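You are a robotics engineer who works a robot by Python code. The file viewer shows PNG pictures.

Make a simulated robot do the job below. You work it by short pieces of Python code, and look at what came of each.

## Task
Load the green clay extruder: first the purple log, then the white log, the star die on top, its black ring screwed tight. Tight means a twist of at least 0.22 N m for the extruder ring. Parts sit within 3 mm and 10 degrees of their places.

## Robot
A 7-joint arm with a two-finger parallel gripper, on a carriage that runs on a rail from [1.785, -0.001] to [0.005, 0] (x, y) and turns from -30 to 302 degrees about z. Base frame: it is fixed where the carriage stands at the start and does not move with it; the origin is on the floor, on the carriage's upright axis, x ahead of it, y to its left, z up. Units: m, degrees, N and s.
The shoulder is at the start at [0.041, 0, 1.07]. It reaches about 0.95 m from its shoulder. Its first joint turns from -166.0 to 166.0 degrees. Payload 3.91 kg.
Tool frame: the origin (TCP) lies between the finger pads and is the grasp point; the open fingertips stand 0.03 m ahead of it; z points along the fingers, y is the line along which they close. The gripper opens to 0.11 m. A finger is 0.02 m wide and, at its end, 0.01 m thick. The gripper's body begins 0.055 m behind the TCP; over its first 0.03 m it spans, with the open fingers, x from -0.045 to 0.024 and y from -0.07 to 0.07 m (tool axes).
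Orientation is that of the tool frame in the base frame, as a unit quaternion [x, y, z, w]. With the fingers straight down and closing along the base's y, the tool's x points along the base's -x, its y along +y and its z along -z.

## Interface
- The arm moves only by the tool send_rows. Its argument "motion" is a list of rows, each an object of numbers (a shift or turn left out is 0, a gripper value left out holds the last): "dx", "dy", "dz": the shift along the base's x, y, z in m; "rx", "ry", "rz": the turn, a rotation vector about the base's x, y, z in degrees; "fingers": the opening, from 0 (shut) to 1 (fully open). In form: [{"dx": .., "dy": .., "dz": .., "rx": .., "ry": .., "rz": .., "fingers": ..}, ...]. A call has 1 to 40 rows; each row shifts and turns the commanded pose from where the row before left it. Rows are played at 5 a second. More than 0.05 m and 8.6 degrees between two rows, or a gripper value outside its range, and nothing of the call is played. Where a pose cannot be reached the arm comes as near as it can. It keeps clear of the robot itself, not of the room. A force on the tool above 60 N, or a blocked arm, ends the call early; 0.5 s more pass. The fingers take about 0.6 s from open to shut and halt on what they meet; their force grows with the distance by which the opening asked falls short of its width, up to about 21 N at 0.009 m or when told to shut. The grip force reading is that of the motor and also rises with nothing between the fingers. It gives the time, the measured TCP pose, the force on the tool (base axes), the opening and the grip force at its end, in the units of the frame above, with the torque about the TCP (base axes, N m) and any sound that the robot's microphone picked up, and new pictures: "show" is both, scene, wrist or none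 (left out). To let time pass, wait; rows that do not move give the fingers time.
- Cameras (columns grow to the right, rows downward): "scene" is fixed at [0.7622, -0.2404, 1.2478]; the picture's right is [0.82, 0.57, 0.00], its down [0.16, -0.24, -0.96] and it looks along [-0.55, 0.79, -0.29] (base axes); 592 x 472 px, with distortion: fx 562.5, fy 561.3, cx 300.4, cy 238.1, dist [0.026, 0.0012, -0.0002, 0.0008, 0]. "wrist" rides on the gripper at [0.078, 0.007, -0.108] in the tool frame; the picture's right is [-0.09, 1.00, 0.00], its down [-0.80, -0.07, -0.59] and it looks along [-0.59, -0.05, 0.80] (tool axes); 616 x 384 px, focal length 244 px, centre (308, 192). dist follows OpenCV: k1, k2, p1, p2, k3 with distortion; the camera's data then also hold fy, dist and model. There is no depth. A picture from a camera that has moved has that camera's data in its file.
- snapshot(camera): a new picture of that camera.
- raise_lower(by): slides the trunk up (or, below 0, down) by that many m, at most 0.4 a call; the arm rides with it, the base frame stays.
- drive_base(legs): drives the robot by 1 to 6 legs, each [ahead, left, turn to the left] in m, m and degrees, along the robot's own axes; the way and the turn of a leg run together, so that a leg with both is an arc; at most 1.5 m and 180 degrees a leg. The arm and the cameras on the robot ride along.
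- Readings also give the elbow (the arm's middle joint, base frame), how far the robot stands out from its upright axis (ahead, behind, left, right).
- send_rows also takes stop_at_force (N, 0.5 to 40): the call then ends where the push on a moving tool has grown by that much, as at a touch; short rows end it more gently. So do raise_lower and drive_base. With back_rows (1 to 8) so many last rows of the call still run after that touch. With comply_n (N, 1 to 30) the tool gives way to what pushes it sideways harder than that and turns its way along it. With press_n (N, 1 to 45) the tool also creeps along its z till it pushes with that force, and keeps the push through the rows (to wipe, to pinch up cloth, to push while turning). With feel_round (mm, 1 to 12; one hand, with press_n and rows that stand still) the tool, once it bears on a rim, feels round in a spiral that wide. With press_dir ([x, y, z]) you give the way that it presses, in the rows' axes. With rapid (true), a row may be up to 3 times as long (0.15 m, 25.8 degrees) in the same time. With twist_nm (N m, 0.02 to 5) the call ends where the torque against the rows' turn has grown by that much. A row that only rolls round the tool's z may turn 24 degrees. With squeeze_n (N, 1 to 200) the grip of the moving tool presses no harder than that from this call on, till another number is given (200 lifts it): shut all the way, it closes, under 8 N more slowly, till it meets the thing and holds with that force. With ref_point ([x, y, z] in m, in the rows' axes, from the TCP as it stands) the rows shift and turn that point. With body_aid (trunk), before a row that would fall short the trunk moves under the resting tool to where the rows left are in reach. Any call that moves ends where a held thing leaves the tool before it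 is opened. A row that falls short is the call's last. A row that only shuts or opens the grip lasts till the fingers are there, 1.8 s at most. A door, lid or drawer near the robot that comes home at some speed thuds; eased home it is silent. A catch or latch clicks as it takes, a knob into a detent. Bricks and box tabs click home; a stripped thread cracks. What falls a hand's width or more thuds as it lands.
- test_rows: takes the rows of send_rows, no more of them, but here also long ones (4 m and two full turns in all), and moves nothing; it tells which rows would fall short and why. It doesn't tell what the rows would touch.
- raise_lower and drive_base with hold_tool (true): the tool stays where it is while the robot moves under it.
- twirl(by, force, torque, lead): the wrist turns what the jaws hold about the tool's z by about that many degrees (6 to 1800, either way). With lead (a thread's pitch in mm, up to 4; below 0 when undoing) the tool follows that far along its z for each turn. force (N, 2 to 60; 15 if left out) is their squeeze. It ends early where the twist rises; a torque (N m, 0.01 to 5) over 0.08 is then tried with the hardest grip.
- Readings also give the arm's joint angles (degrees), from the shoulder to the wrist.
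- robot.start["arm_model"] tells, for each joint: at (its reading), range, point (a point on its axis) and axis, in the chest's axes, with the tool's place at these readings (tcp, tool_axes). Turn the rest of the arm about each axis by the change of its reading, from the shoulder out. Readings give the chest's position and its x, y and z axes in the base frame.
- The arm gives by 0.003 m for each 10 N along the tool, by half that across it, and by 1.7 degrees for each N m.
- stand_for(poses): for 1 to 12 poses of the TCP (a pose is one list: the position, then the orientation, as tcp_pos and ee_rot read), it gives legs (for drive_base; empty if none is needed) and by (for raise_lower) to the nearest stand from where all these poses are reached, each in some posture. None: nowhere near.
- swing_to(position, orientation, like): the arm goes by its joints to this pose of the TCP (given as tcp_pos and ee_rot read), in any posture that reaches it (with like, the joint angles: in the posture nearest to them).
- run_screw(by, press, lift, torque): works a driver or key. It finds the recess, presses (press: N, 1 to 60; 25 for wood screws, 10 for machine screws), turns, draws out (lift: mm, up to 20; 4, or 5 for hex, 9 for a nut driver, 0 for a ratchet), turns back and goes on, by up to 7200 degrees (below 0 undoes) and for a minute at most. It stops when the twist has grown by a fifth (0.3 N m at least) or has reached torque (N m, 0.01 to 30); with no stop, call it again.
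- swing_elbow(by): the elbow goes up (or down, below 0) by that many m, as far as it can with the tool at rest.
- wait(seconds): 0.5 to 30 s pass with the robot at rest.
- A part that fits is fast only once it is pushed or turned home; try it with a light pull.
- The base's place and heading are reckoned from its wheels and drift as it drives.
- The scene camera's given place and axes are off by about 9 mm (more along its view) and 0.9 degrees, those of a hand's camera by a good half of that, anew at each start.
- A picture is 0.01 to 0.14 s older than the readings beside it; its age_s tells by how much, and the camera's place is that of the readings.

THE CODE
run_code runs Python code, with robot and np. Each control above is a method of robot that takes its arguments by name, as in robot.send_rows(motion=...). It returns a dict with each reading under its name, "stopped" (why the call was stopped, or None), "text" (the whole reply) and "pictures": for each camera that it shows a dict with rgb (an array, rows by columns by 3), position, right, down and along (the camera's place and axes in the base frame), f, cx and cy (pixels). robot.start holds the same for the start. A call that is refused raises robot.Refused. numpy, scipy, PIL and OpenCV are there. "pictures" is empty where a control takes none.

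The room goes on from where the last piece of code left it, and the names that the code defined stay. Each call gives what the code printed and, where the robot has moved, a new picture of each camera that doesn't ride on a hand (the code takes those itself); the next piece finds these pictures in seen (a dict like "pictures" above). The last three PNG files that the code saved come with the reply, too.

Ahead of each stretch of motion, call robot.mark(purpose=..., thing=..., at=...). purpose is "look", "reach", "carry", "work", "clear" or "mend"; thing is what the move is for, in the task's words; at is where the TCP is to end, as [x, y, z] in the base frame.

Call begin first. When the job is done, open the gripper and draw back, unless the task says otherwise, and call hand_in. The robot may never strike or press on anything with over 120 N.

Request:
begin()

```text
The code runs in /workdir/runs/start0.
t: 0.0
tcp_pos: [0.387, 0.1528, 1.2563]
ee_rot: [0.0, 1.0, 0.0, 0.0]
wrist_force: [0.6, 0.5, 0.3]
ft_torque: [-0.02, -0.04, 0.02]
gripper_width: 0.1101
grasp_force: 0.1
joint angles: [-15.4, -3.2, 7.9, 97.8, 0.4, 85.4, 23.3]
elbow: [0.0553, 0.0078, 1.4524]
trunk travel left (down, up): [-0.515, 0.075]
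robot x, y, heading: [-0.0018, 0.0002, -0.1]
stands out: [1.994, 0.209, 0.27, 0.209]
chest position: [0.001, 0.0005, 1.0709]
chest axes: [[1.0, 0.0, 0.0], [0.0, 1.0, 0.0], [0.0, 0.0, 1.0]]
at 0 s; pictures: scene
```

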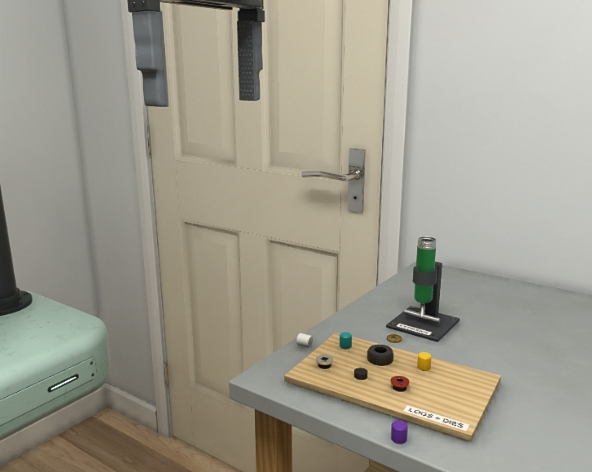

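```python
import cv2, json
from PIL import Image
print({k:(v if k not in('pictures',) else list(v.keys())) for k,v in robot.start.items()})
s=robot.snapshot(camera='scene'); w=robot.snapshot(camera='wrist')
print(s['text']); print(w['text'])
S0=s['pictures']['scene']; W0=w['pictures']['wrist']
print({k:v for k,v in S0.items() if k!='rgb'}); print({k:v for k,v in W0.items() if k!='rgb'})
Image.fromarray(S0['rgb'][220:460,270:520]).resize((1250,1200),Image.BICUBIC).save('a.png')
Image.fromarray(W0['rgb']).resize((1232,768),Image.BICUBIC).save('b.png')
```

```text
{'stopped': None, 'text': 't: 0.0\ntcp_pos: [0.387, 0.1528, 1.2563]\nee_rot: [0.0, 1.0, 0.0, 0.0]\nwrist_force: [0.6, 0.5, 0.3]\nft_torque: [-0.02, -0.04, 0.02]\ngripper_width: 0.1101\ngrasp_force: 0.1\njoint angles: [-15.4, -3.2, 7.9, 97.8, 0.4, 85.4, 23.3]\nelbow: [0.0553, 0.0078, 1.4524]\ntrunk travel left (down, up): [-0.515, 0.075]\nrobot x, y, heading: [-0.0018, 0.0002, -0.1]\nstands out: [1.994, 0.209, 0.27, 0.209]\nchest position: [0.001, 0.0005, 1.0709]\nchest axes: [[1.0, 0.0, 0.0], [0.0, 1.0, 0.0], [0.0, 0.0, 1.0]]', 't': 0.0, 'tcp_pos': [0.387, 0.1528, 1.2563], 'ee_rot': [0.0, 1.0, 0.0, 0.0], 'wrist_force': [0.6, 0.5, 0.3], 'ft_torque': [-0.02, -0.04, 0.02], 'gripper_width': 0.1101, 'grasp_force': 0.1, 'joint angles': [-15.4, -3.2, 7.9, 97.8, 0.4, 85.4, 23.3], 'elbow': [0.0553, 0.0078, 1.4524], 'trunk travel left (down, up)': [-0.515, 0.075], 'robot x, y, heading': [-0.0018, 0.0002, -0.1], 'stands out': [1.994, 0.209, 0.27, 0.209], 'chest position': [0.001, 0.0005, 1.0709], 'chest axes': [[1.0, 0.0, 0.0], [0.0, 1.0, 0.0], [0.0, 0.0, 1.0]], 'pictures': ['scene', 'wrist'], 'arm_model': {'at': [-15.43, -3.24, 7.92, 97.78, 0.45, 85.43, 23.31], 'range': [[-164.0, 164.0], [-84.0, 118.0], [-147.0, 147.0], [2.0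, 147.0], [-164.0, 164.0], [-115.0, 115.0], [-172.0, 172.0]], 'point': [[0.04, 0.0, -0.16], [0.04, 0.0, 0.0], [0.0338, -0.0017, 0.1138], [0.0539, 0.0092, 0.3815], [0.1621, 0.0561, 0.41], [0.3862, 0.1527, 0.3905], [0.3862, 0.1527, 0.3205]], 'axis': [[0.0, 0.0, -1.0], [-0.2661, 0.9639, 0.0], [-0.0545, -0.015, 0.9984], [-0.3962, 0.9181, -0.0078], [0.9155, 0.3944, -0.0797], [-0.3956, 0.9184, 0.0], [-0.0001, 0.0, -1.0]], 'slides': [False, False, False, False, False, False, False], 'tcp': [0.3861, 0.1527, 0.1855], 'tool_axes': [[-1.0, 0.0, 0.0001], [0.0, 1.0, 0.0], [-0.0001, 0.0, -1.0]]}}
taken
taken
{'position': array([ 0.7622, -0.2404,  1.2478]), 'right': array([0.8208, 0.5713, 0.    ]), 'down': array([ 0.1639, -0.2355, -0.9579]), 'along': array([-0.5472,  0.7862, -0.287 ]), 'f': 562.5, 'cx': 300.4, 'cy': 238.1, 'fy': 561.3, 'dist': array([ 0.026 ,  0.0012, -0.0002,  0.0008,  0.    ]), 'model': 'radial', 'age_s': 0.135}
{'position': array([0.309 , 0.1603, 1.3647]), 'right': array([ 8.86e-02,  9.96e-01, -2.00e-04]), 'down': array([ 0.8008, -0.0712,  0.5946]), 'along': array([ 0.5922, -0.0528, -0.8041]), 'f': 244.5, 'cx': 308.0, 'cy': 192.0, 'age_s': 0.103}
at 0 s; pictures: a.png, b.png
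```

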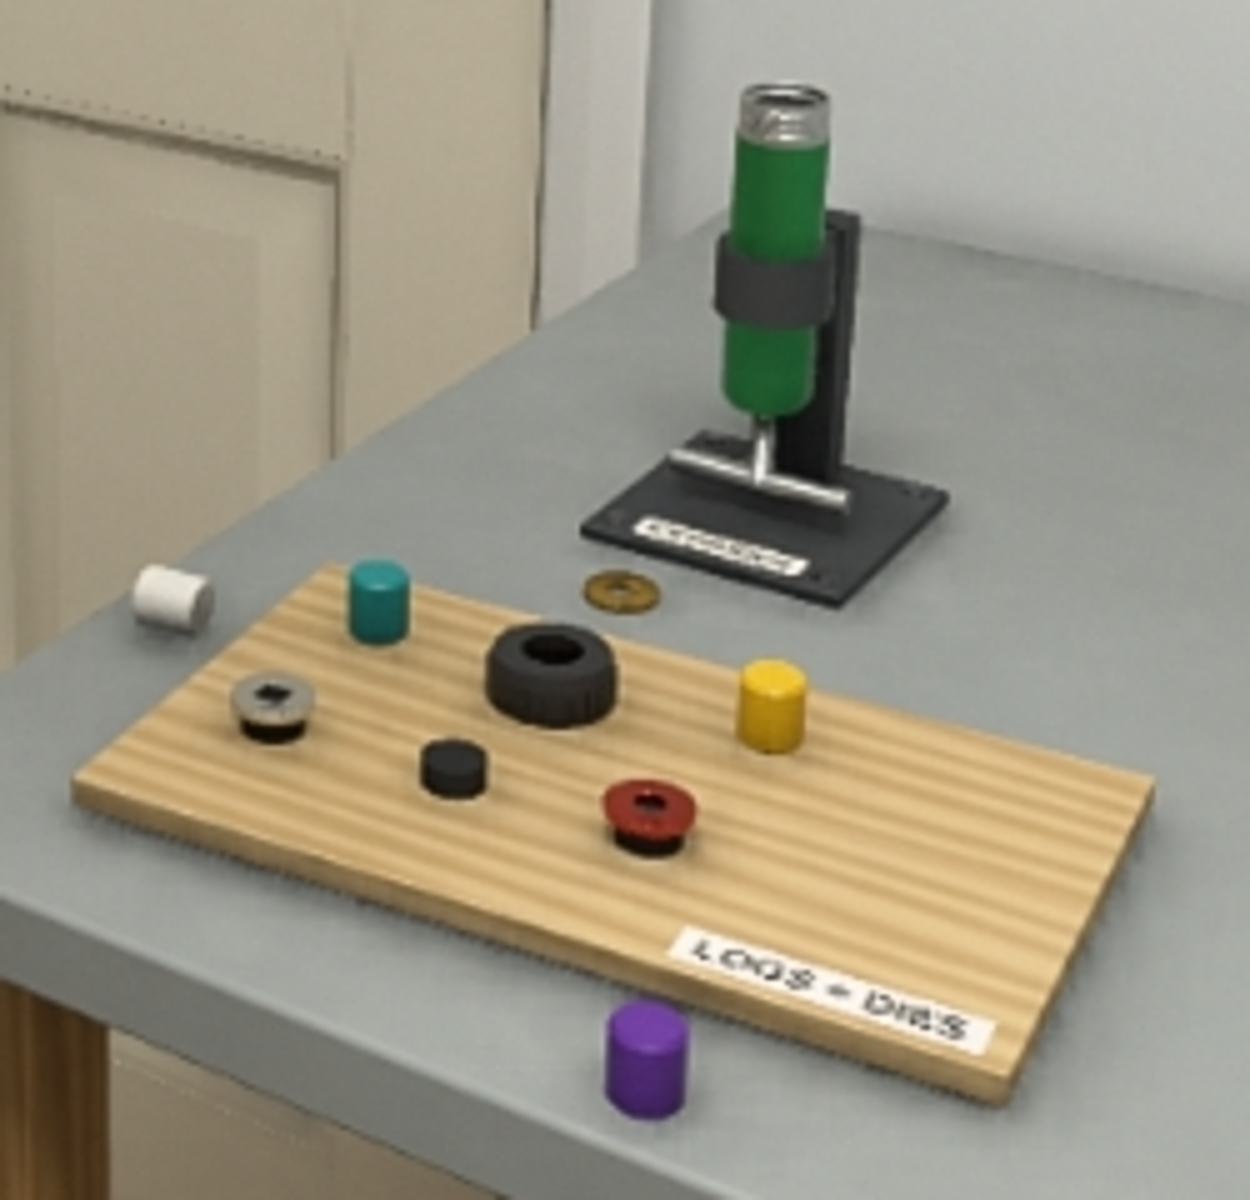

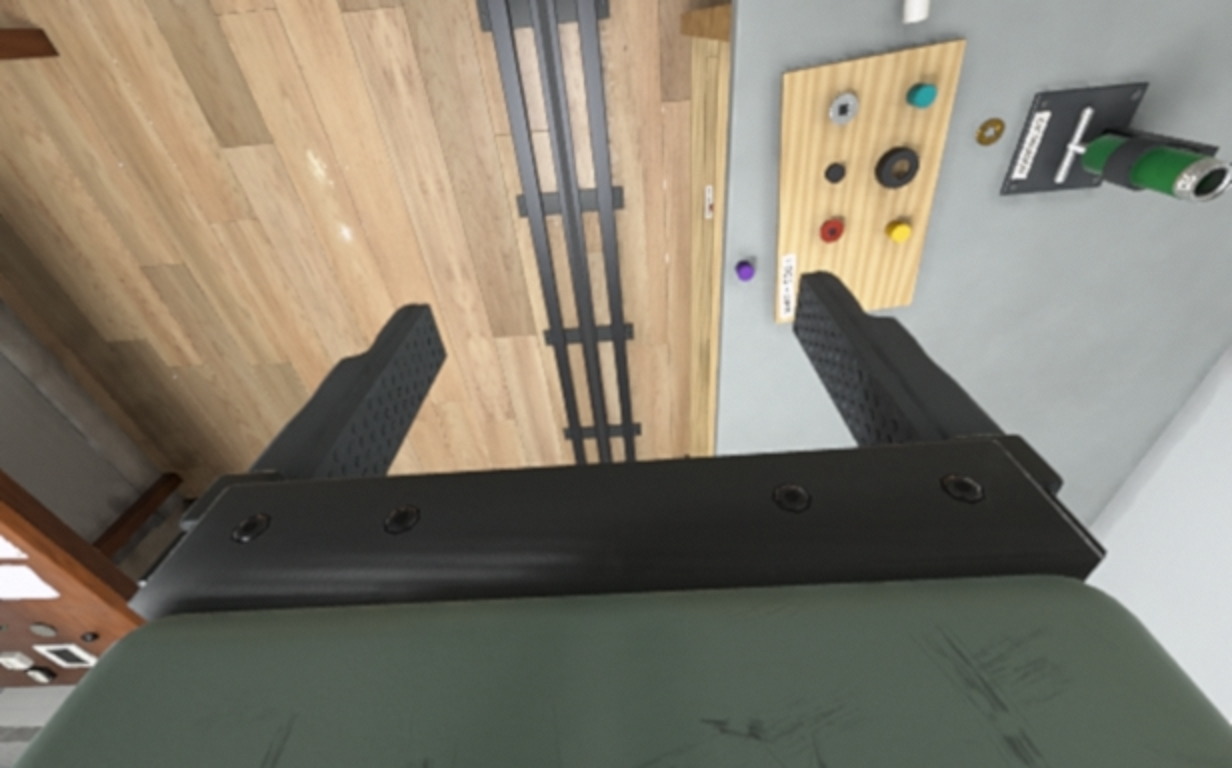

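```python
from scipy.spatial.transform import Rotation as Rot
from scipy.optimize import least_squares
np.set_printoptions(precision=4,suppress=True,linewidth=160)
def camR(c): return np.stack([c['right'],c['down'],c['along']],1)
def ray(c,u,v):
    fy=c.get('fy',c['f'])
    if 'dist' in c:
        K=np.array([[c['f'],0,c['cx']],[0,fy,c['cy']],[0,0,1]])
        x,y=cv2.undistortPoints(np.array([[[u,v]]],float),K,np.array(c['dist']))[0,0]
    else: x,y=(u-c['cx'])/c['f'],(v-c['cy'])/fy
    d=camR(c)@np.array([x,y,1]); return np.array(c['position']),d/np.linalg.norm(d)
def proj(c,P):
    P=np.atleast_2d(P); q=(P-c['position'])@camR(c); x=q[:,0]/q[:,2]; y=q[:,1]/q[:,2]
    if 'dist' in c:
        k1,k2,p1,p2,k3=c['dist']; r2=x*x+y*y; g=1+k1*r2+k2*r2*r2
        x,y=x*g+2*p1*x*y+p2*(r2+2*x*x),y*g+p1*(r2+2*y*y)+2*p2*x*y
    return np.stack([c['f']*x+c['cx'],c.get('fy',c['f'])*y+c['cy']],1)
def tri(obs):
    A=np.zeros((3,3));b=np.zeros(3);rs=[ray(c,*uv) for c,uv in obs]
    for o,d in rs:
        M=np.eye(3)-np.outer(d,d);A+=M;b+=M@o
    p=np.linalg.solve(A,b)
    return p,[round(float(np.linalg.norm(np.cross(p-o,d))),4) for o,d in rs]
def onz(c,u,v,z):
    o,d=ray(c,u,v); return o+d*(z-o[2])/d[2]
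def crop(c,x0,y0,x1,y1,k,name):
    Image.fromarray(c['rgb'][y0:y1,x0:x1]).resize(((x1-x0)*k,(y1-y0)*k),Image.BICUBIC).save(name)
sc=lambda x,y:(270+(x+.5)/5-.5,220+(y+.5)/5-.5)
wc=lambda x,y:((x+.5)/2-.5,(y+.5)/2-.5)
pts={'purple':(sc(648,1060),wc(745,270)),'yellow':(sc(772,705),wc(899,231)),'teal':(sc(379,602),wc(922,96)),'ringtop':(sc(553,650),wc(901,167)),
'red':(sc(650,803),wc(833,231)),'grey':(sc(272,694),wc(844,108)),'post':(sc(454,757),wc(836,173)),'brass':(sc(622,590),wc(990,131)),
'mouth':(sc(786,97),wc(1211,181)),'b_nl':(sc(72,778),wc(784,73)),'b_fl':(sc(330,563),wc(965,40)),'b_fr':(sc(1156,778),wc(912,304)),'b_nr':(sc(1006,1078),wc(777,322)),
'e_nl':(sc(581,524),wc(1036,93)),'e_nr':(sc(838,597),wc(1001,194)),'white':(sc(203,604),wc(915,18))}
for k,(a,b) in pts.items(): print(k,*tri([(S0,a),(W0,b)]))
crop(W0,350,0,616,180,5,'a.png')
```

```text
purple [0.5396 0.2811 0.8513] [0.0027, 0.0027]
yellow [0.505  0.4337 0.8623] [0.0033, 0.0033]
teal [0.3836 0.4248 0.8613] [0.0023, 0.0023]
ringtop [0.4425 0.4204 0.8647] [0.0013, 0.0013]
red [0.4995 0.3663 0.8622] [0.0027, 0.0027]
grey [0.3876 0.358  0.8614] [0.0016, 0.0016]
post [0.4437 0.3614 0.8589] [0.0018, 0.0018]
brass [0.4228 0.5089 0.8417] [0.0017, 0.0017]
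mouth [0.4378 0.5805 0.9904] [0.0021, 0.0021]
b_nl [0.3571 0.3046 0.8502] [0.0012, 0.0012]
b_fl [0.3464 0.4565 0.8503] [0.0014, 0.0014]
b_fr [0.5981 0.4763 0.8512] [0.0036, 0.0036]
b_nr [0.6085 0.323  0.8512] [0.0034, 0.0034]
e_nl [0.3936 0.5375 0.8452] [0.0013, 0.0013]
e_nr [0.4827 0.5385 0.8449] [0.0023, 0.0023]
white [0.3277 0.4109 0.8491] [0.0005, 0.0005]
at 0 s; pictures: a.png
```

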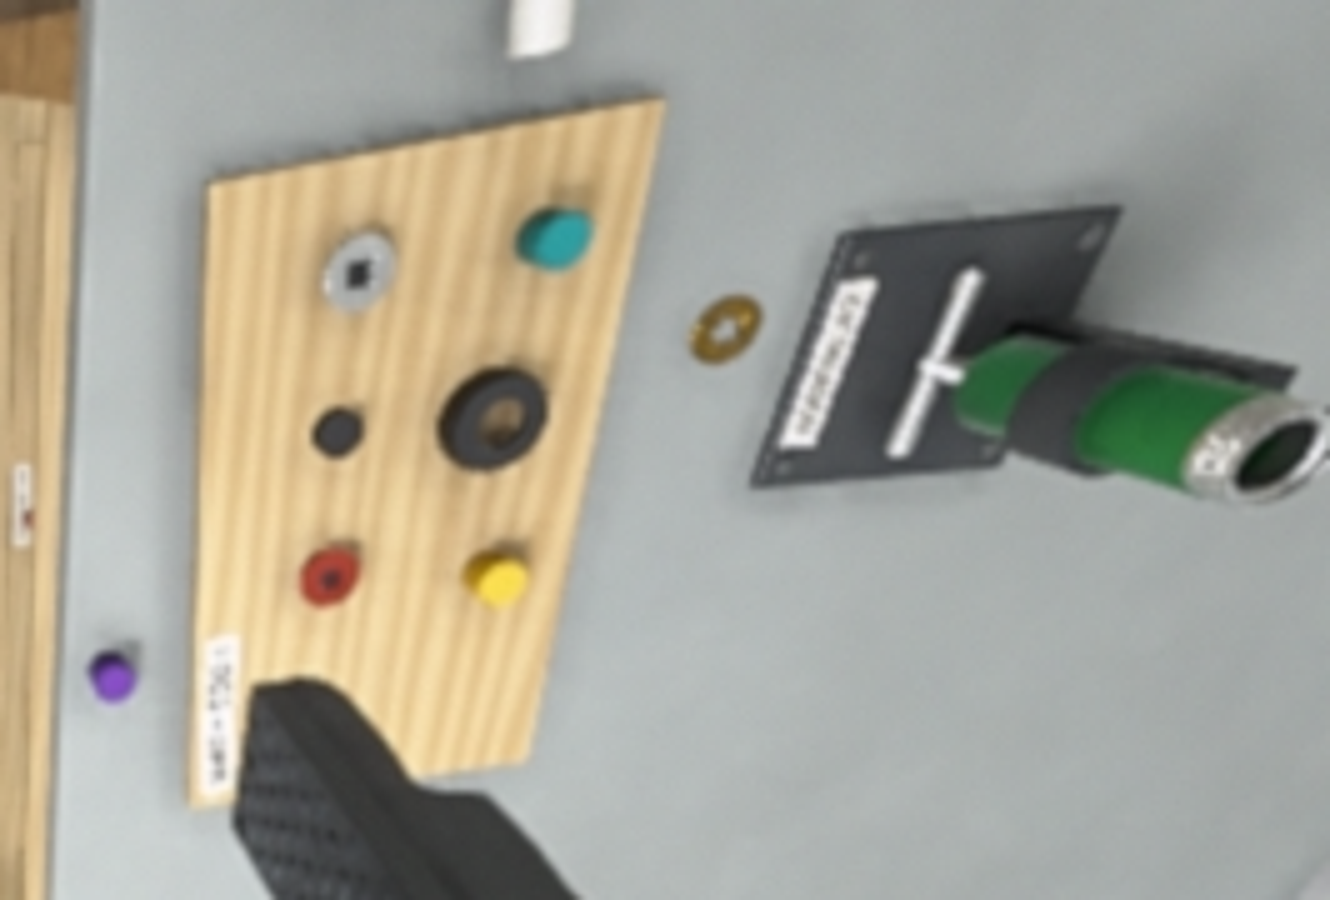

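```python
crop(S0,110,0,290,120,7,'a.png')
crop(S0,285,320,335,360,20,'b.png')
crop(S0,405,228,450,273,22,'c.png')
R0=Rot.from_quat([0,1,0,0])
def ori(yaw=0,tilt=0): # tilt>0: fingers point to -x (before yaw)
    return Rot.from_euler('z',yaw,degrees=True)*Rot.from_euler('y',tilt,degrees=True)*R0
print(ori(0,45).as_matrix())
P=lambda p,R:[float(x) for x in list(p)+list(R.as_quat())]
base=[P([.54,.281,.875],ori()),P([.438,.58,1.08],ori()),P([.438,.58,1.02],ori()),P([.423,.509,.87],ori()),P([.4425,.42,.88],ori())]
for a,b in[(-45,45),(45,-45),(-30,60),(30,-60)]:
    r=robot.stand_for(poses=base+[P([.318,.41,.87],ori(0,a)),P([.438,.58,1.06],ori(0,b))]); print(a,b,r['text'])
for uv in [(229,381),(416,263),(590,294),(420,458)]: print(onz(S0,*uv,.84))
```

```text
[[-0.7071  0.     -0.7071]
 [ 0.      1.      0.    ]
 [ 0.7071  0.     -0.7071]]
-45 45 legs: [[0.2253, -0.0001, 0.0], [0.0, 0.0, 30.0]]
by: 0.0
45 -45 legs: [[0.3003, -0.0001, 0.0]]
by: 0.0
-30 60 legs: [[0.3753, -0.0001, 0.0]]
by: 0.0
30 -60 legs: [[0.3003, -0.0001, 0.0]]
by: 0.0
[0.2935 0.2623 0.84  ]
[0.3023 0.865  0.84  ]
[0.6426 0.8863 0.84  ]
[0.5708 0.263  0.84  ]
at 0 s; pictures: scene, a.png, b.png, c.png
```

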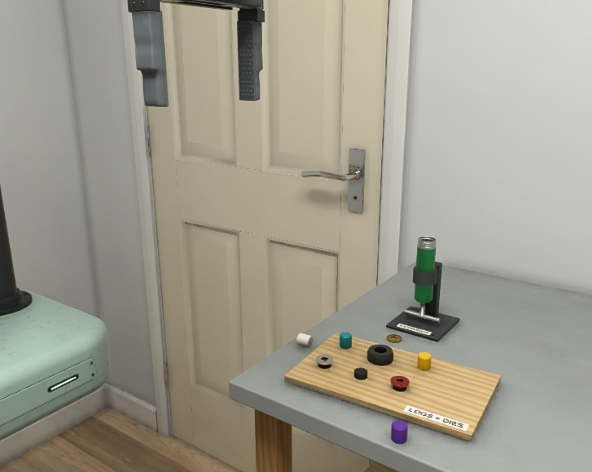

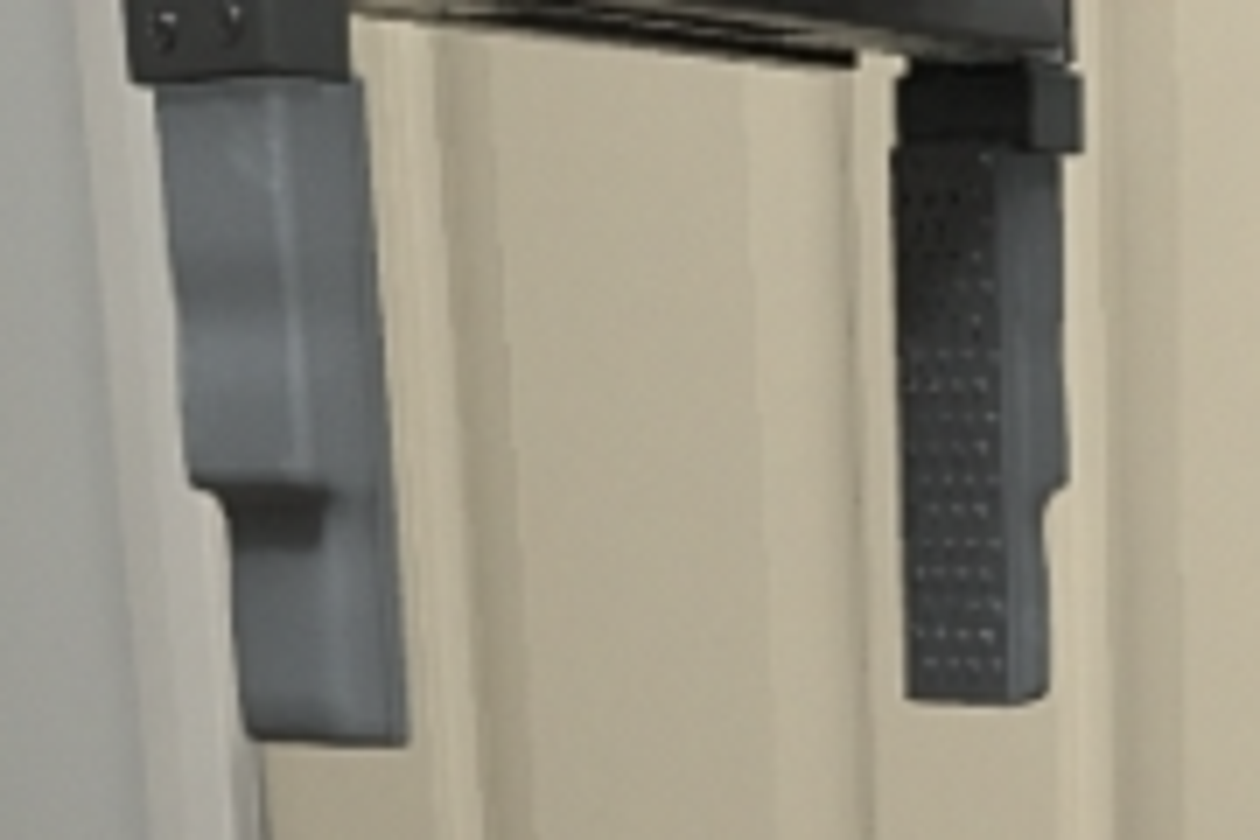

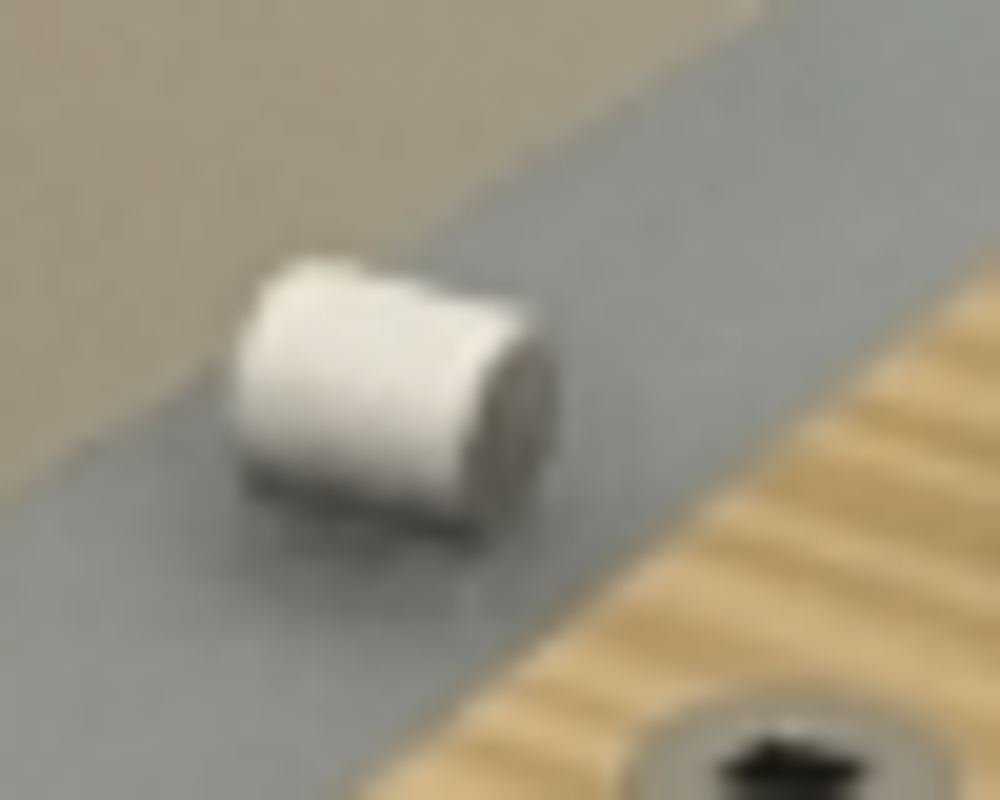

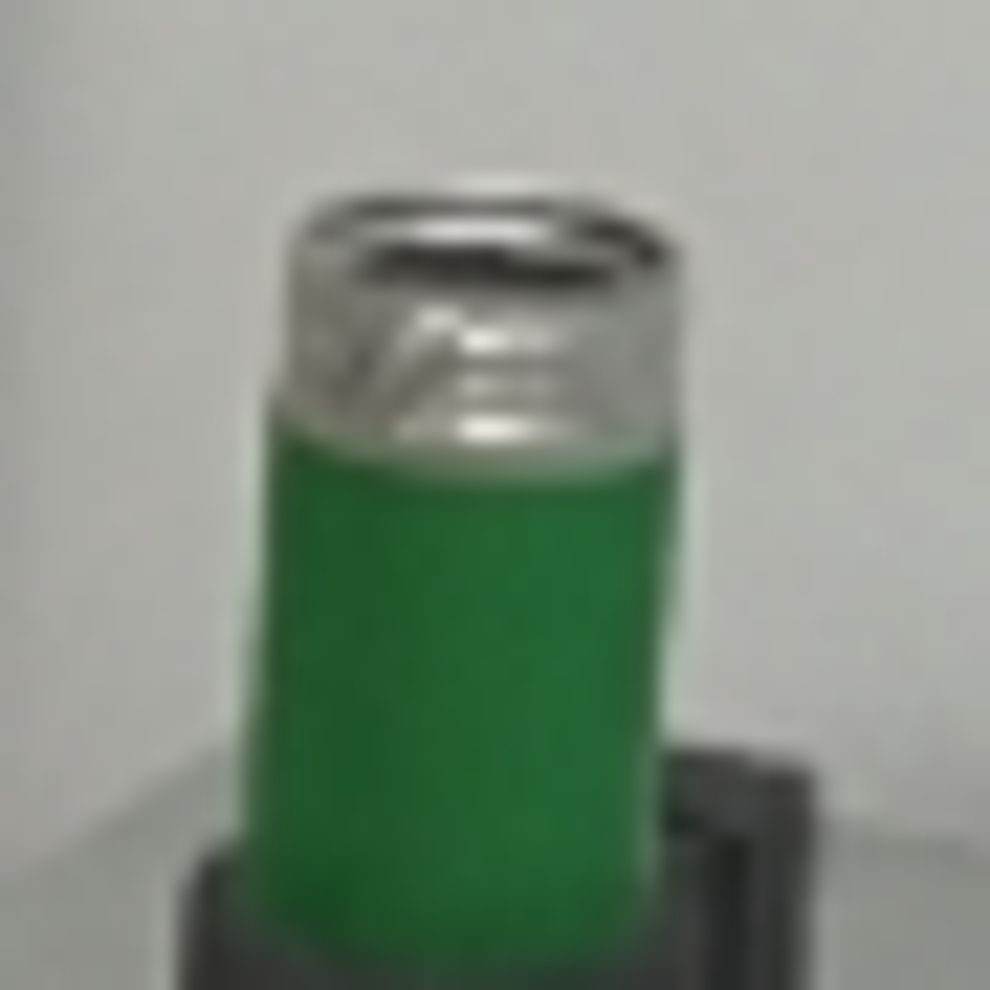

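```python
AM=robot.start['arm_model']; q_at=np.array(AM['at']); rng=np.array(AM['range']); AP=np.array(AM['point']); AX=np.array(AM['axis']); AX/=np.linalg.norm(AX,axis=1)[:,None]
def fk(q):
    R=np.eye(3);t=np.zeros(3);ps=[];ax=[]
    for i in range(7):
        ps.append(R@AP[i]+t);ax.append(R@AX[i])
        Ri=Rot.from_rotvec(AX[i]*np.radians(q[i]-q_at[i])).as_matrix()
        t=R@(AP[i]-Ri@AP[i])+t;R=R@Ri
    return R@np.array(AM['tcp'])+t,R@np.array(AM['tool_axes']).T,np.array(ps),np.array(ax)
def ikstep(q,p,R,n=8):
    q=q.copy()
    for it in range(n):
        t,Rt,ps,ax=fk(q)
        e=np.r_[p-t,.3*Rot.from_matrix(R@Rt.T).as_rotvec()]
        J=np.vstack([np.cross(ax,t-ps).T,.3*ax.T])
        Ji=J.T@np.linalg.inv(J@J.T+1e-4*np.eye(6))
        m=(q-rng.mean(1))/(np.diff(rng)[:,0]/2)
        dq=Ji@e+(np.eye(7)-Ji@J)@(-0.02*m**3)
        q=np.clip(q+np.degrees(dq),rng[:,0],rng[:,1])
    return q,np.linalg.norm(e)
def simseq(q,chest,head,seq):
    H=Rot.from_euler('z',head,degrees=True)
    t,Rt,_,_=fk(q);Rc=Rot.from_matrix(Rt)
    for name,p,R in seq:
        p=H.inv().apply(np.array(p)-chest);R=H.inv()*R;rv=(R*Rc.inv()).as_rotvec();me=0
        for s in np.linspace(0,1,16)[1:]:
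            q,e=ikstep(q,t+(p-t)*s,(Rot.from_rotvec(rv*s)*Rc).as_matrix());me=max(me,e)
        t,Rc=p,R;ps=fk(q)[2]
        print('  %-8s'%name,np.round(q),'err %.4f'%me,'elbow',np.round(H.apply(ps[3])+chest,2),'wrist',np.round(H.apply(ps[5])+chest,2))
for bx in(.25,.33):
  for a,b in[(-45,45),(45,-45)]:
    print(bx,a,b)
    simseq(q_at.copy(),np.array([bx,0,1.071]),0,[('purple',[.54,.281,.88],ori()),('mouth',[.438,.58,1.03],ori()),('wpick',[.318,.41,.87],ori(0,a)),('wplace',[.438,.58,1.03],ori(0,b)),('die',[.423,.509,.87],ori(90)),('mouth',[.438,.58,1.03],ori(90)),('ring',[.44,.42,.88],ori(90))])
```

```text
0.25 -45 45
  purple   [-37.  26.  13. 131. -14.  25.  61.] err 0.0000 elbow [0.44 0.13 1.4 ] wrist [0.54 0.28 1.09]
  mouth    [-65.  37.  16.  79. -11.  65.  83.] err 0.0000 elbow [0.39 0.24 1.35] wrist [0.44 0.58 1.23]
  wpick    [-114.   40.   -9.  121.  -53.   49.  152.] err 0.0000 elbow [0.19 0.25 1.34] wrist [0.17 0.41 1.02]
  wplace   [-47.  52.  31.  67.  19.  82.  65.] err 0.0000 elbow [0.49 0.25 1.28] wrist [0.58 0.58 1.17]
  die      [-54.  44.  29. 102. -31.  42.   9.] err 0.0000 elbow [0.45 0.24 1.32] wrist [0.42 0.51 1.07]
  mouth    [-55.  41.  34.  79. -23.  68.   1.] err 0.0000 elbow [0.43 0.23 1.34] wrist [0.44 0.58 1.23]
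  ring     [-47.  35.  28. 118. -29.  34.   5.] err 0.0000 elbow [0.44 0.19 1.36] wrist [0.44 0.42 1.09]
0.25 45 -45
  purple   [-37.  26.  13. 131. -14.  25.  61.] err 0.0000 elbow [0.44 0.13 1.4 ] wrist [0.54 0.28 1.09]
  mouth    [-65.  37.  16.  79. -11.  65.  83.] err 0.0000 elbow [0.39 0.24 1.35] wrist [0.44 0.58 1.23]
  wpick    [-37.  48.  37. 118.  22.  42.  49.] err 0.0000 elbow [0.52 0.2  1.3 ] wrist [0.46 0.41 1.01]
  wplace   [-97.  38. -10.  87. -45.  63. 113.] err 0.0000 elbow [0.27 0.26 1.35] wrist [0.29 0.58 1.18]
  die      [-53.  45.  30. 102. -32.  42.  10.] err 0.0000 elbow [0.45 0.24 1.32] wrist [0.42 0.51 1.07]
  mouth    [-54.  41.  35.  79. -24.  68.   1.] err 0.0000 elbow [0.43 0.23 1.34] wrist [0.44 0.58 1.23]
  ring     [-47.  35.  29. 118. -29.  34.   6.] err 0.0000 elbow [0.44 0.19 1.36] wrist [0.44 0.42 1.09]
0.33 -45 45
  purple   [-43.  22.  17. 139. -18.  20.  76.] err 0.0000 elbow [0.49 0.13 1.41] wrist [0.54 0.28 1.09]
  mouth    [-70.  36.  20.  82. -13.  64.  92.] err 0.0000 elbow [0.44 0.24 1.36] wrist [0.44 0.58 1.23]
  wpick    [-117.   41.   -1.  116.  -48.   57.  155.] err 0.0000 elbow [0.25 0.25 1.33] wrist [0.17 0.41 1.02]
  wplace   [-49.  48.  35.  77.  19.  73.  69.] err 0.0000 elbow [0.55 0.24 1.3 ] wrist [0.58 0.58 1.17]
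  die      [-60.  43.  31. 105. -33.  41.  20.] err 0.0000 elbow [0.49 0.26 1.33] wrist [0.42 0.51 1.07]
  mouth    [-60.  39.  37.  82. -24.  66.  10.] err 0.0000 elbow [0.48 0.24 1.35] wrist [0.44 0.58 1.23]
  ring     [-55.  33.  30. 122. -31.  33.  18.] err 0.0000 elbow [0.49 0.2  1.37] wrist [0.44 0.42 1.09]
0.33 45 -45
  purple   [-43.  22.  17. 139. -18.  20.  76.] err 0.0000 elbow [0.49 0.13 1.41] wrist [0.54 0.28 1.09]
  mouth    [-70.  36.  20.  82. -13.  64.  92.] err 0.0000 elbow [0.44 0.24 1.36] wrist [0.44 0.58 1.23]
  wpick    [-40.  50.  44. 122.  22.  32.  56.] err 0.0000 elbow [0.59 0.22 1.3 ] wrist [0.46 0.41 1.01]
  wplace   [-103.   39.   -7.   86.  -44.   69.  118.] err 0.0000 elbow [0.32 0.26 1.34] wrist [0.29 0.58 1.18]
  die      [-61.  43.  31. 105. -33.  41.  20.] err 0.0000 elbow [0.49 0.26 1.33] wrist [0.42 0.51 1.07]
  mouth    [-60.  39.  37.  82. -24.  66.  10.] err 0.0000 elbow [0.48 0.24 1.35] wrist [0.44 0.58 1.23]
  ring     [-55.  33.  30. 122. -31.  33.  18.] err 0.0000 elbow [0.49 0.2  1.37] wrist [0.44 0.42 1.09]
at 0 s; pictures: none, as the robot has not moved
```

```python
VIEWS=[]
last=robot.start
def pose(r=None):
    r=r or last; return np.array(r['tcp_pos']),Rot.from_quat(r['ee_rot'])
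def snap(name,n=4):
    out={}
    for cam in('wrist','scene'):
        cs=[robot.snapshot(camera=cam)['pictures'][cam] for i in range(n)]
        c=dict(cs[-1]);c['rgb']=np.round(np.mean([x['rgb'] for x in cs],0)).astype(np.uint8);out[cam]=c
    p,R=pose();v=dict(name=name,p=p,R=R,w=out['wrist'],s=out['scene'],g=last['gripper_width']);VIEWS.append(v);return v
def brief(r):
    print({k:r.get(k) for k in('t','stopped','tcp_pos','ee_rot','wrist_force','ft_torque','gripper_width','grasp_force','joint angles')})
    for l in r['text'].split('\n'):
        if l.split(':')[0] not in('t','tcp_pos','ee_rot','wrist_force','ft_torque','gripper_width','grasp_force','joint angles','elbow','trunk travel left (down, up)','robot x, y, heading','stands out','chest position','chest axes'): print('  ',l)
v0=snap('start')
robot.mark(purpose='reach',thing='purple log',at=[0.54,0.281,0.879])
last=robot.drive_base(legs=[[0.25,0,0]]);print(last['text'])
v1=snap('driven')
crop(v1['w'],0,0,616,384,2,'a.png')
```

```text
t: 2.0
tcp_pos: [0.6347, 0.1504, 1.2555]
ee_rot: [0.001, 1.0, -0.001, 0.0]
wrist_force: [-0.5, 0.5, 0.2]
ft_torque: [-0.01, 0.04, 0.04]
gripper_width: 0.1101
grasp_force: 0.1
joint angles: [-15.4, -3.2, 7.9, 97.8, 0.5, 85.4, 23.3]
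elbow: [0.3008, 0.0104, 1.4526]
trunk travel left (down, up): [-0.515, 0.075]
robot x, y, heading: [0.251, -0.0012, -0.2]
stands out: [1.748, 0.453, 0.27, 0.209]
chest position: [0.2474, -0.0005, 1.0707]
chest axes: [[1.0, -0.0031, -0.0001], [0.0031, 1.0, 0.0], [0.0001, 0.0, 1.0]]
at 2 s; pictures: scene, a.png
```

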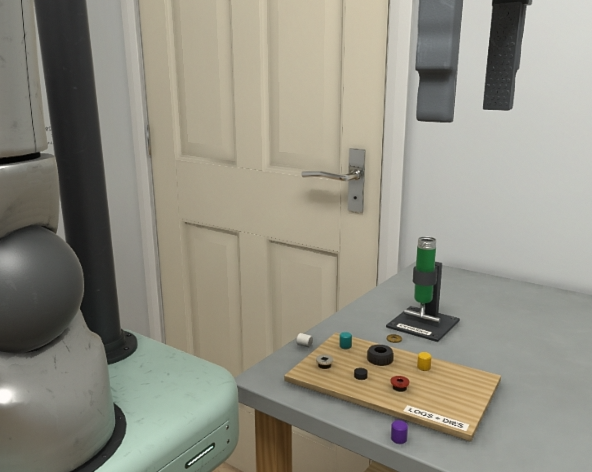

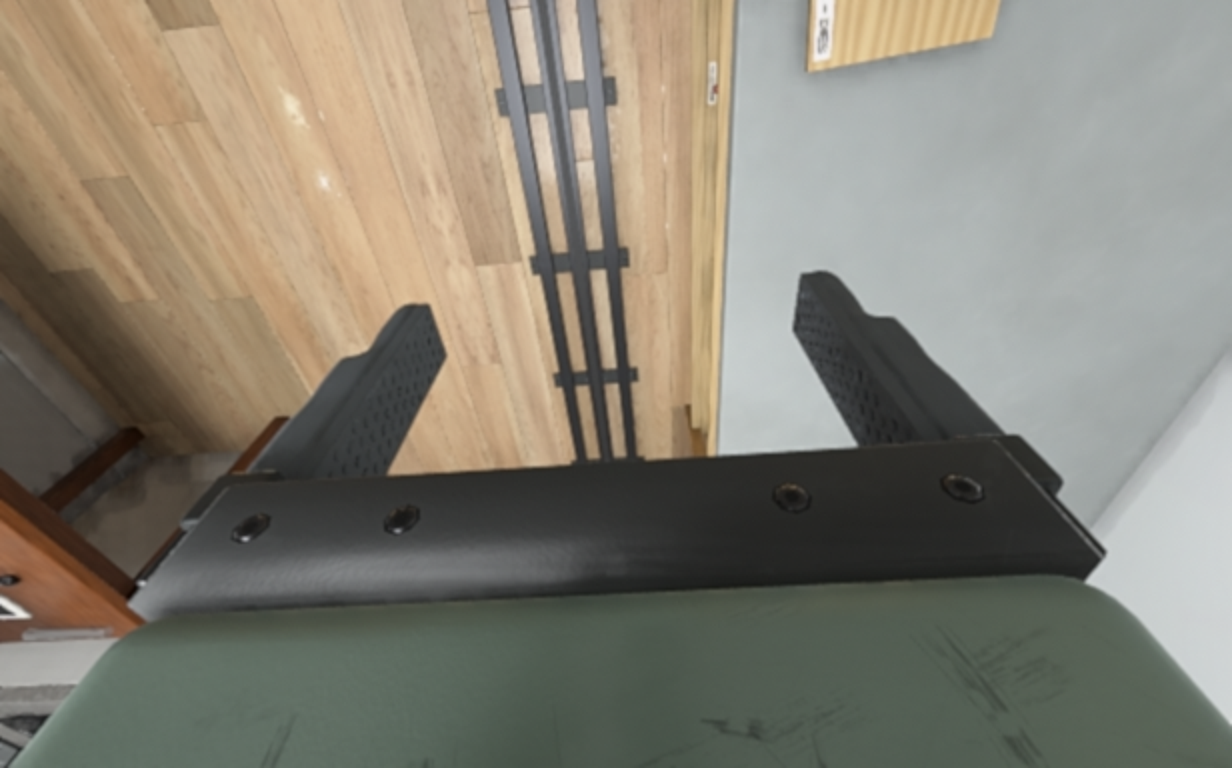

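```python
from scipy.interpolate import PchipInterpolator
CMD={'p':pose()[0],'R':pose()[1],'g':1.0}
def sync(): CMD['p'],CMD['R']=pose()
def plan(way,g=None,step=.035,astep=7.0,nmin=1,gspan=(0,1)):
    # way: list of (p,R or None); smooth path through them
    ps=[CMD['p']];Rs=[CMD['R']]
    for p,R in way: ps.append(np.array(p,float));Rs.append(R if R is not None else Rs[-1])
    L=[0]
    for i in range(1,len(ps)): L.append(L[-1]+max(np.linalg.norm(ps[i]-ps[i-1])/step,np.degrees((Rs[i]*Rs[i-1].inv()).magnitude())/astep,1e-3))
    f=PchipInterpolator(L,np.array(ps))
    from scipy.spatial.transform import Slerp
    sl=Slerp(L,Rot.concatenate(Rs))
    n=max(nmin,int(np.ceil(L[-1]*1.15)))
    while True:
        u=np.linspace(0,1,n+1);s=np.clip((.55*u+.45*(3*u*u-2*u**3))*L[-1],0,L[-1])
        Pp=f(s);RR=sl(s);rows=[];ok=True
        for i in range(n):
            d=Pp[i+1]-Pp[i];rv=(RR[i+1]*RR[i].inv()).as_rotvec(degrees=True)
            if np.linalg.norm(d)>.049 or np.linalg.norm(rv)>8.5: ok=False
            row=dict(zip(('dx','dy','dz','rx','ry','rz'),map(float,np.r_[d,rv])))
            if g is not None: row['fingers']=float(CMD['g']+(g-CMD['g'])*np.clip((u[i+1]-gspan[0])/(gspan[1]-gspan[0]),0,1))
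            rows.append(row)
        if ok: return rows,ps[-1],Rs[-1]
        n+=1
def go(way,g=None,step=.035,astep=7.0,nmin=1,gspan=(0,1),test=True,hold=0,**kw):
    global last
    rows,p,R=plan(way,g,step,astep,nmin,gspan)
    if test:
        t=robot.test_rows(motion=rows);print('test:',t['text'][:300])
        if test=='only': return t
    rows+= [{'dz':0.0}]*hold
    last=robot.send_rows(motion=rows,**kw)
    CMD['p'],CMD['R']=p,R
    if g is not None: CMD['g']=g
    brief(last);print('   err mm',(pose()[0]-p)*1000,'deg',(pose()[1]*R.inv()).as_rotvec(degrees=True))
    if last['stopped']: sync()
    return last
t=go([([.54,.281,1.0],ori(90))],g=.045/.11,test='only');print(t)
```

```text
test: every row is in reach
{'stopped': None, 'text': 'every row is in reach', 'every row is in reach': '', 'pictures': {}}
at 2 s; pictures: scene
```

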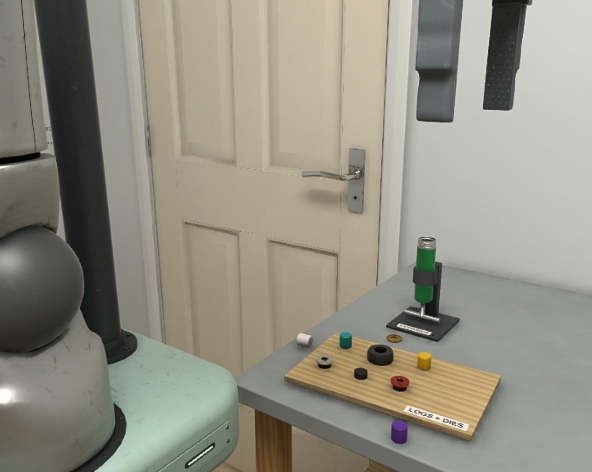

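```python
def go(way,g=None,step=.035,astep=7.0,nmin=1,gspan=(0,1),test=True,hold=0,**kw):
    global last
    rows,p,R=plan(way,g,step,astep,nmin,gspan)
    if test:
        t=robot.test_rows(motion=rows)
        if test=='only' or not t['text'].startswith('every row is in reach'):
            print('NOT MOVED; test:',len(rows),t['text'])
            if test=='only': return t
            raise RuntimeError('unreachable')
    rows+= [{'dz':0.0}]*hold
    last=robot.send_rows(motion=rows,**kw)
    CMD['p'],CMD['R']=p,R
    if g is not None: CMD['g']=g
    brief(last);print('   err mm',(pose()[0]-p)*1000,'deg',(pose()[1]*R.inv()).as_rotvec(degrees=True))
    if last['stopped']: sync()
    return last
go([([.54,.281,.98],ori(90))],g=.05/.11)
v2=snap('overpurple');crop(v2['w'],0,0,616,384,2,'a.png')
for v in VIEWS:
    c=v['w'];print(v['R'].inv().apply(c['position']-v['p']),(v['R'].inv()*Rot.from_matrix(camR(c))).as_rotvec(degrees=True))
```

```text
{'t': 5.5, 'stopped': None, 'tcp_pos': [0.5423, 0.281, 0.9793], 'ee_rot': [-0.707, 0.708, 0.001, 0.0], 'wrist_force': [-0.2, 0.3, 0.6], 'ft_torque': [0.0, 0.0, -0.01], 'gripper_width': 0.0499, 'grasp_force': 0.1, 'joint angles': [-28.9, 12.9, 21.2, 127.4, -7.0, 40.8, -35.1]}
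   joints allow a turn about the tool's z of: [220.0, -190.0]
   err mm [ 2.3  0.  -0.7] deg [ 0.081  0.081 -0.081]
[ 0.078   0.0075 -0.1084] [-27.5946 -30.1735  91.5281]
[ 0.0779  0.0072 -0.1096] [-27.7337 -30.0337  91.648 ]
[ 0.0774  0.0072 -0.1096] [-27.4706 -30.0549  91.603 ]
at 5 s; pictures: scene, a.png
```

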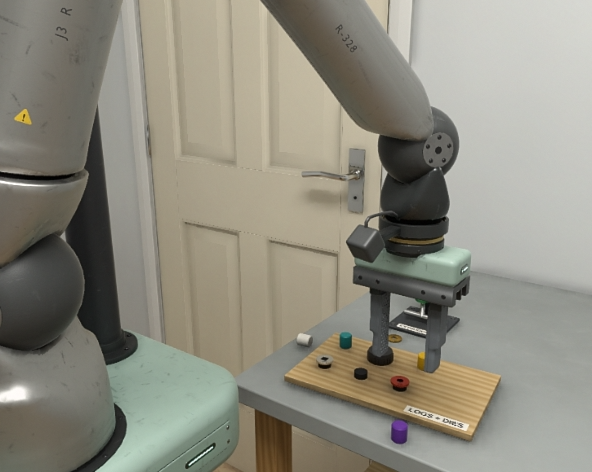

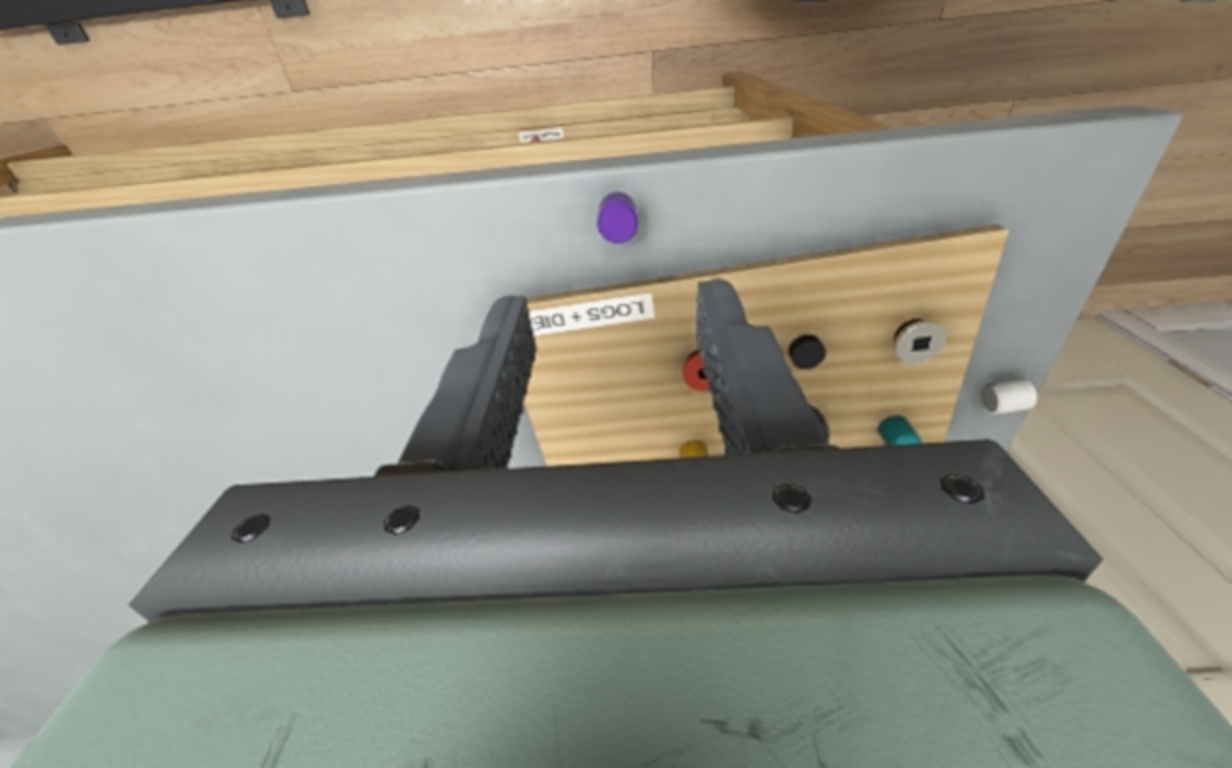

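```python
for v in VIEWS: print(v['p'],v['w']['position'],v['w']['along'],v['w']['right'])
print(last['text'])
print(tri([(v2['w'],wc(618,217.5)),(S0,sc(648,1060))]),tri([(v2['w'],wc(618,217.5)),(W0,wc(745,270))]))
print(tri([(v2['w'],wc(1007,230)),(S0,pts['b_nl'][0]),(W0,pts['b_nl'][1])]))
def tips(v):
    g=v['g']/2;return v['p']+v['R'].apply([[.01,-g,.03],[-.01,-g,.03],[.01,g,.03],[-.01,g,.03]])
for v in VIEWS: print(proj(v['w'],tips(v)).ravel(),proj(v['s'],tips(v)).ravel())
def gcrop(c,x0,y0,x1,y1,k,name,curves=(),gamma=1.0,grid=10):
    im=cv2.resize(c['rgb'][y0:y1,x0:x1],None,fx=k,fy=k,interpolation=cv2.INTER_CUBIC)
    im=np.ascontiguousarray((255*(im/255.)**gamma).astype(np.uint8))
    if grid:
        for x in range(-(-x0//grid)*grid,x1,grid):
            X=int((x-x0+.5)*k);cv2.line(im,(X,0),(X,8),(255,0,0),1);cv2.putText(im,str(x),(X-12,20),0,.4,(255,0,0),1)
        for y in range(-(-y0//grid)*grid,y1,grid):
            Y=int((y-y0+.5)*k);cv2.line(im,(0,Y),(8,Y),(255,0,0),1);cv2.putText(im,str(y),(10,Y+4),0,.4,(255,0,0),1)
    cols=[(255,0,0),(0,255,0),(0,120,255),(255,255,0),(255,0,255),(0,255,255)]
    for i,cv in enumerate(curves):
        for u,w in cv: cv2.circle(im,(int(round((u-x0+.5)*k-.5)),int(round((w-y0+.5)*k-.5))),2 if len(cv)<20 else 1,cols[i%6],-1)
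    if name: Image.fromarray(im).save(name)
    return im
gcrop(v2['w'],230,90,390,190,9,'a.png',[proj(v2['w'],tips(v2))],.7)
gcrop(v1['w'],185,120,435,200,6,'b.png',[proj(v1['w'],tips(v1))],.7)
```

```text
[0.387  0.1528 1.2563] [0.309  0.1603 1.3647] [ 0.5922 -0.0528 -0.8041] [ 0.0886  0.996  -0.0002]
[0.6347 0.1504 1.2555] [0.5568 0.158  1.3651] [ 0.592  -0.0534 -0.8041] [0.0916 0.9958 0.0014]
[0.5423 0.281  0.9793] [0.5351 0.2035 1.0888] [ 0.0527  0.5911 -0.8049] [-0.9959  0.0908  0.0014]
t: 5.5
tcp_pos: [0.5423, 0.281, 0.9793]
ee_rot: [-0.707, 0.708, 0.001, 0.0]
wrist_force: [-0.2, 0.3, 0.6]
ft_torque: [0.0, 0.0, -0.01]
gripper_width: 0.0499
grasp_force: 0.1
joint angles: [-28.9, 12.9, 21.2, 127.4, -7.0, 40.8, -35.1]
elbow: [0.3888, 0.0666, 1.4339]
joints allow a turn about the tool's z of: [220.0, -190.0]
trunk travel left (down, up): [-0.515, 0.075]
robot x, y, heading: [0.2481, -0.0012, -0.1]
stands out: [1.747, 0.454, 0.342, 0.209]
chest position: [0.2479, -0.0006, 1.0707]
chest axes: [[1.0, -0.0031, 0.0], [0.0031, 1.0, 0.0001], [0.0, -0.0001, 1.0]]
(array([0.5399, 0.2775, 0.8523]), [0.0011, 0.0011]) (array([0.5412, 0.2808, 0.8512]), [0.0023, 0.0023])
(array([0.3564, 0.3023, 0.8532]), [0.0032, 0.0023, 0.0025])
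[219.194  155.0791 228.1024 181.1925 395.619  140.7796 391.8618 168.8892] [156.7308  95.6133 173.0624  96.269  240.9549  91.7962 256.3599  92.2455]
[219.3819 154.3246 228.2639 180.3706 394.7479 139.6541 391.1096 167.6693] [429.1824 107.1554 461.1945 108.2833 486.1523  99.6446 513.2114 100.3076]
[266.655  150.1907 272.237  176.8491 346.2642 143.6504 346.1758 171.2145] [425.8075 364.5824 433.1707 356.9649 383.0658 351.42   391.1521 344.4567]
at 5 s; pictures: a.png, b.png
```

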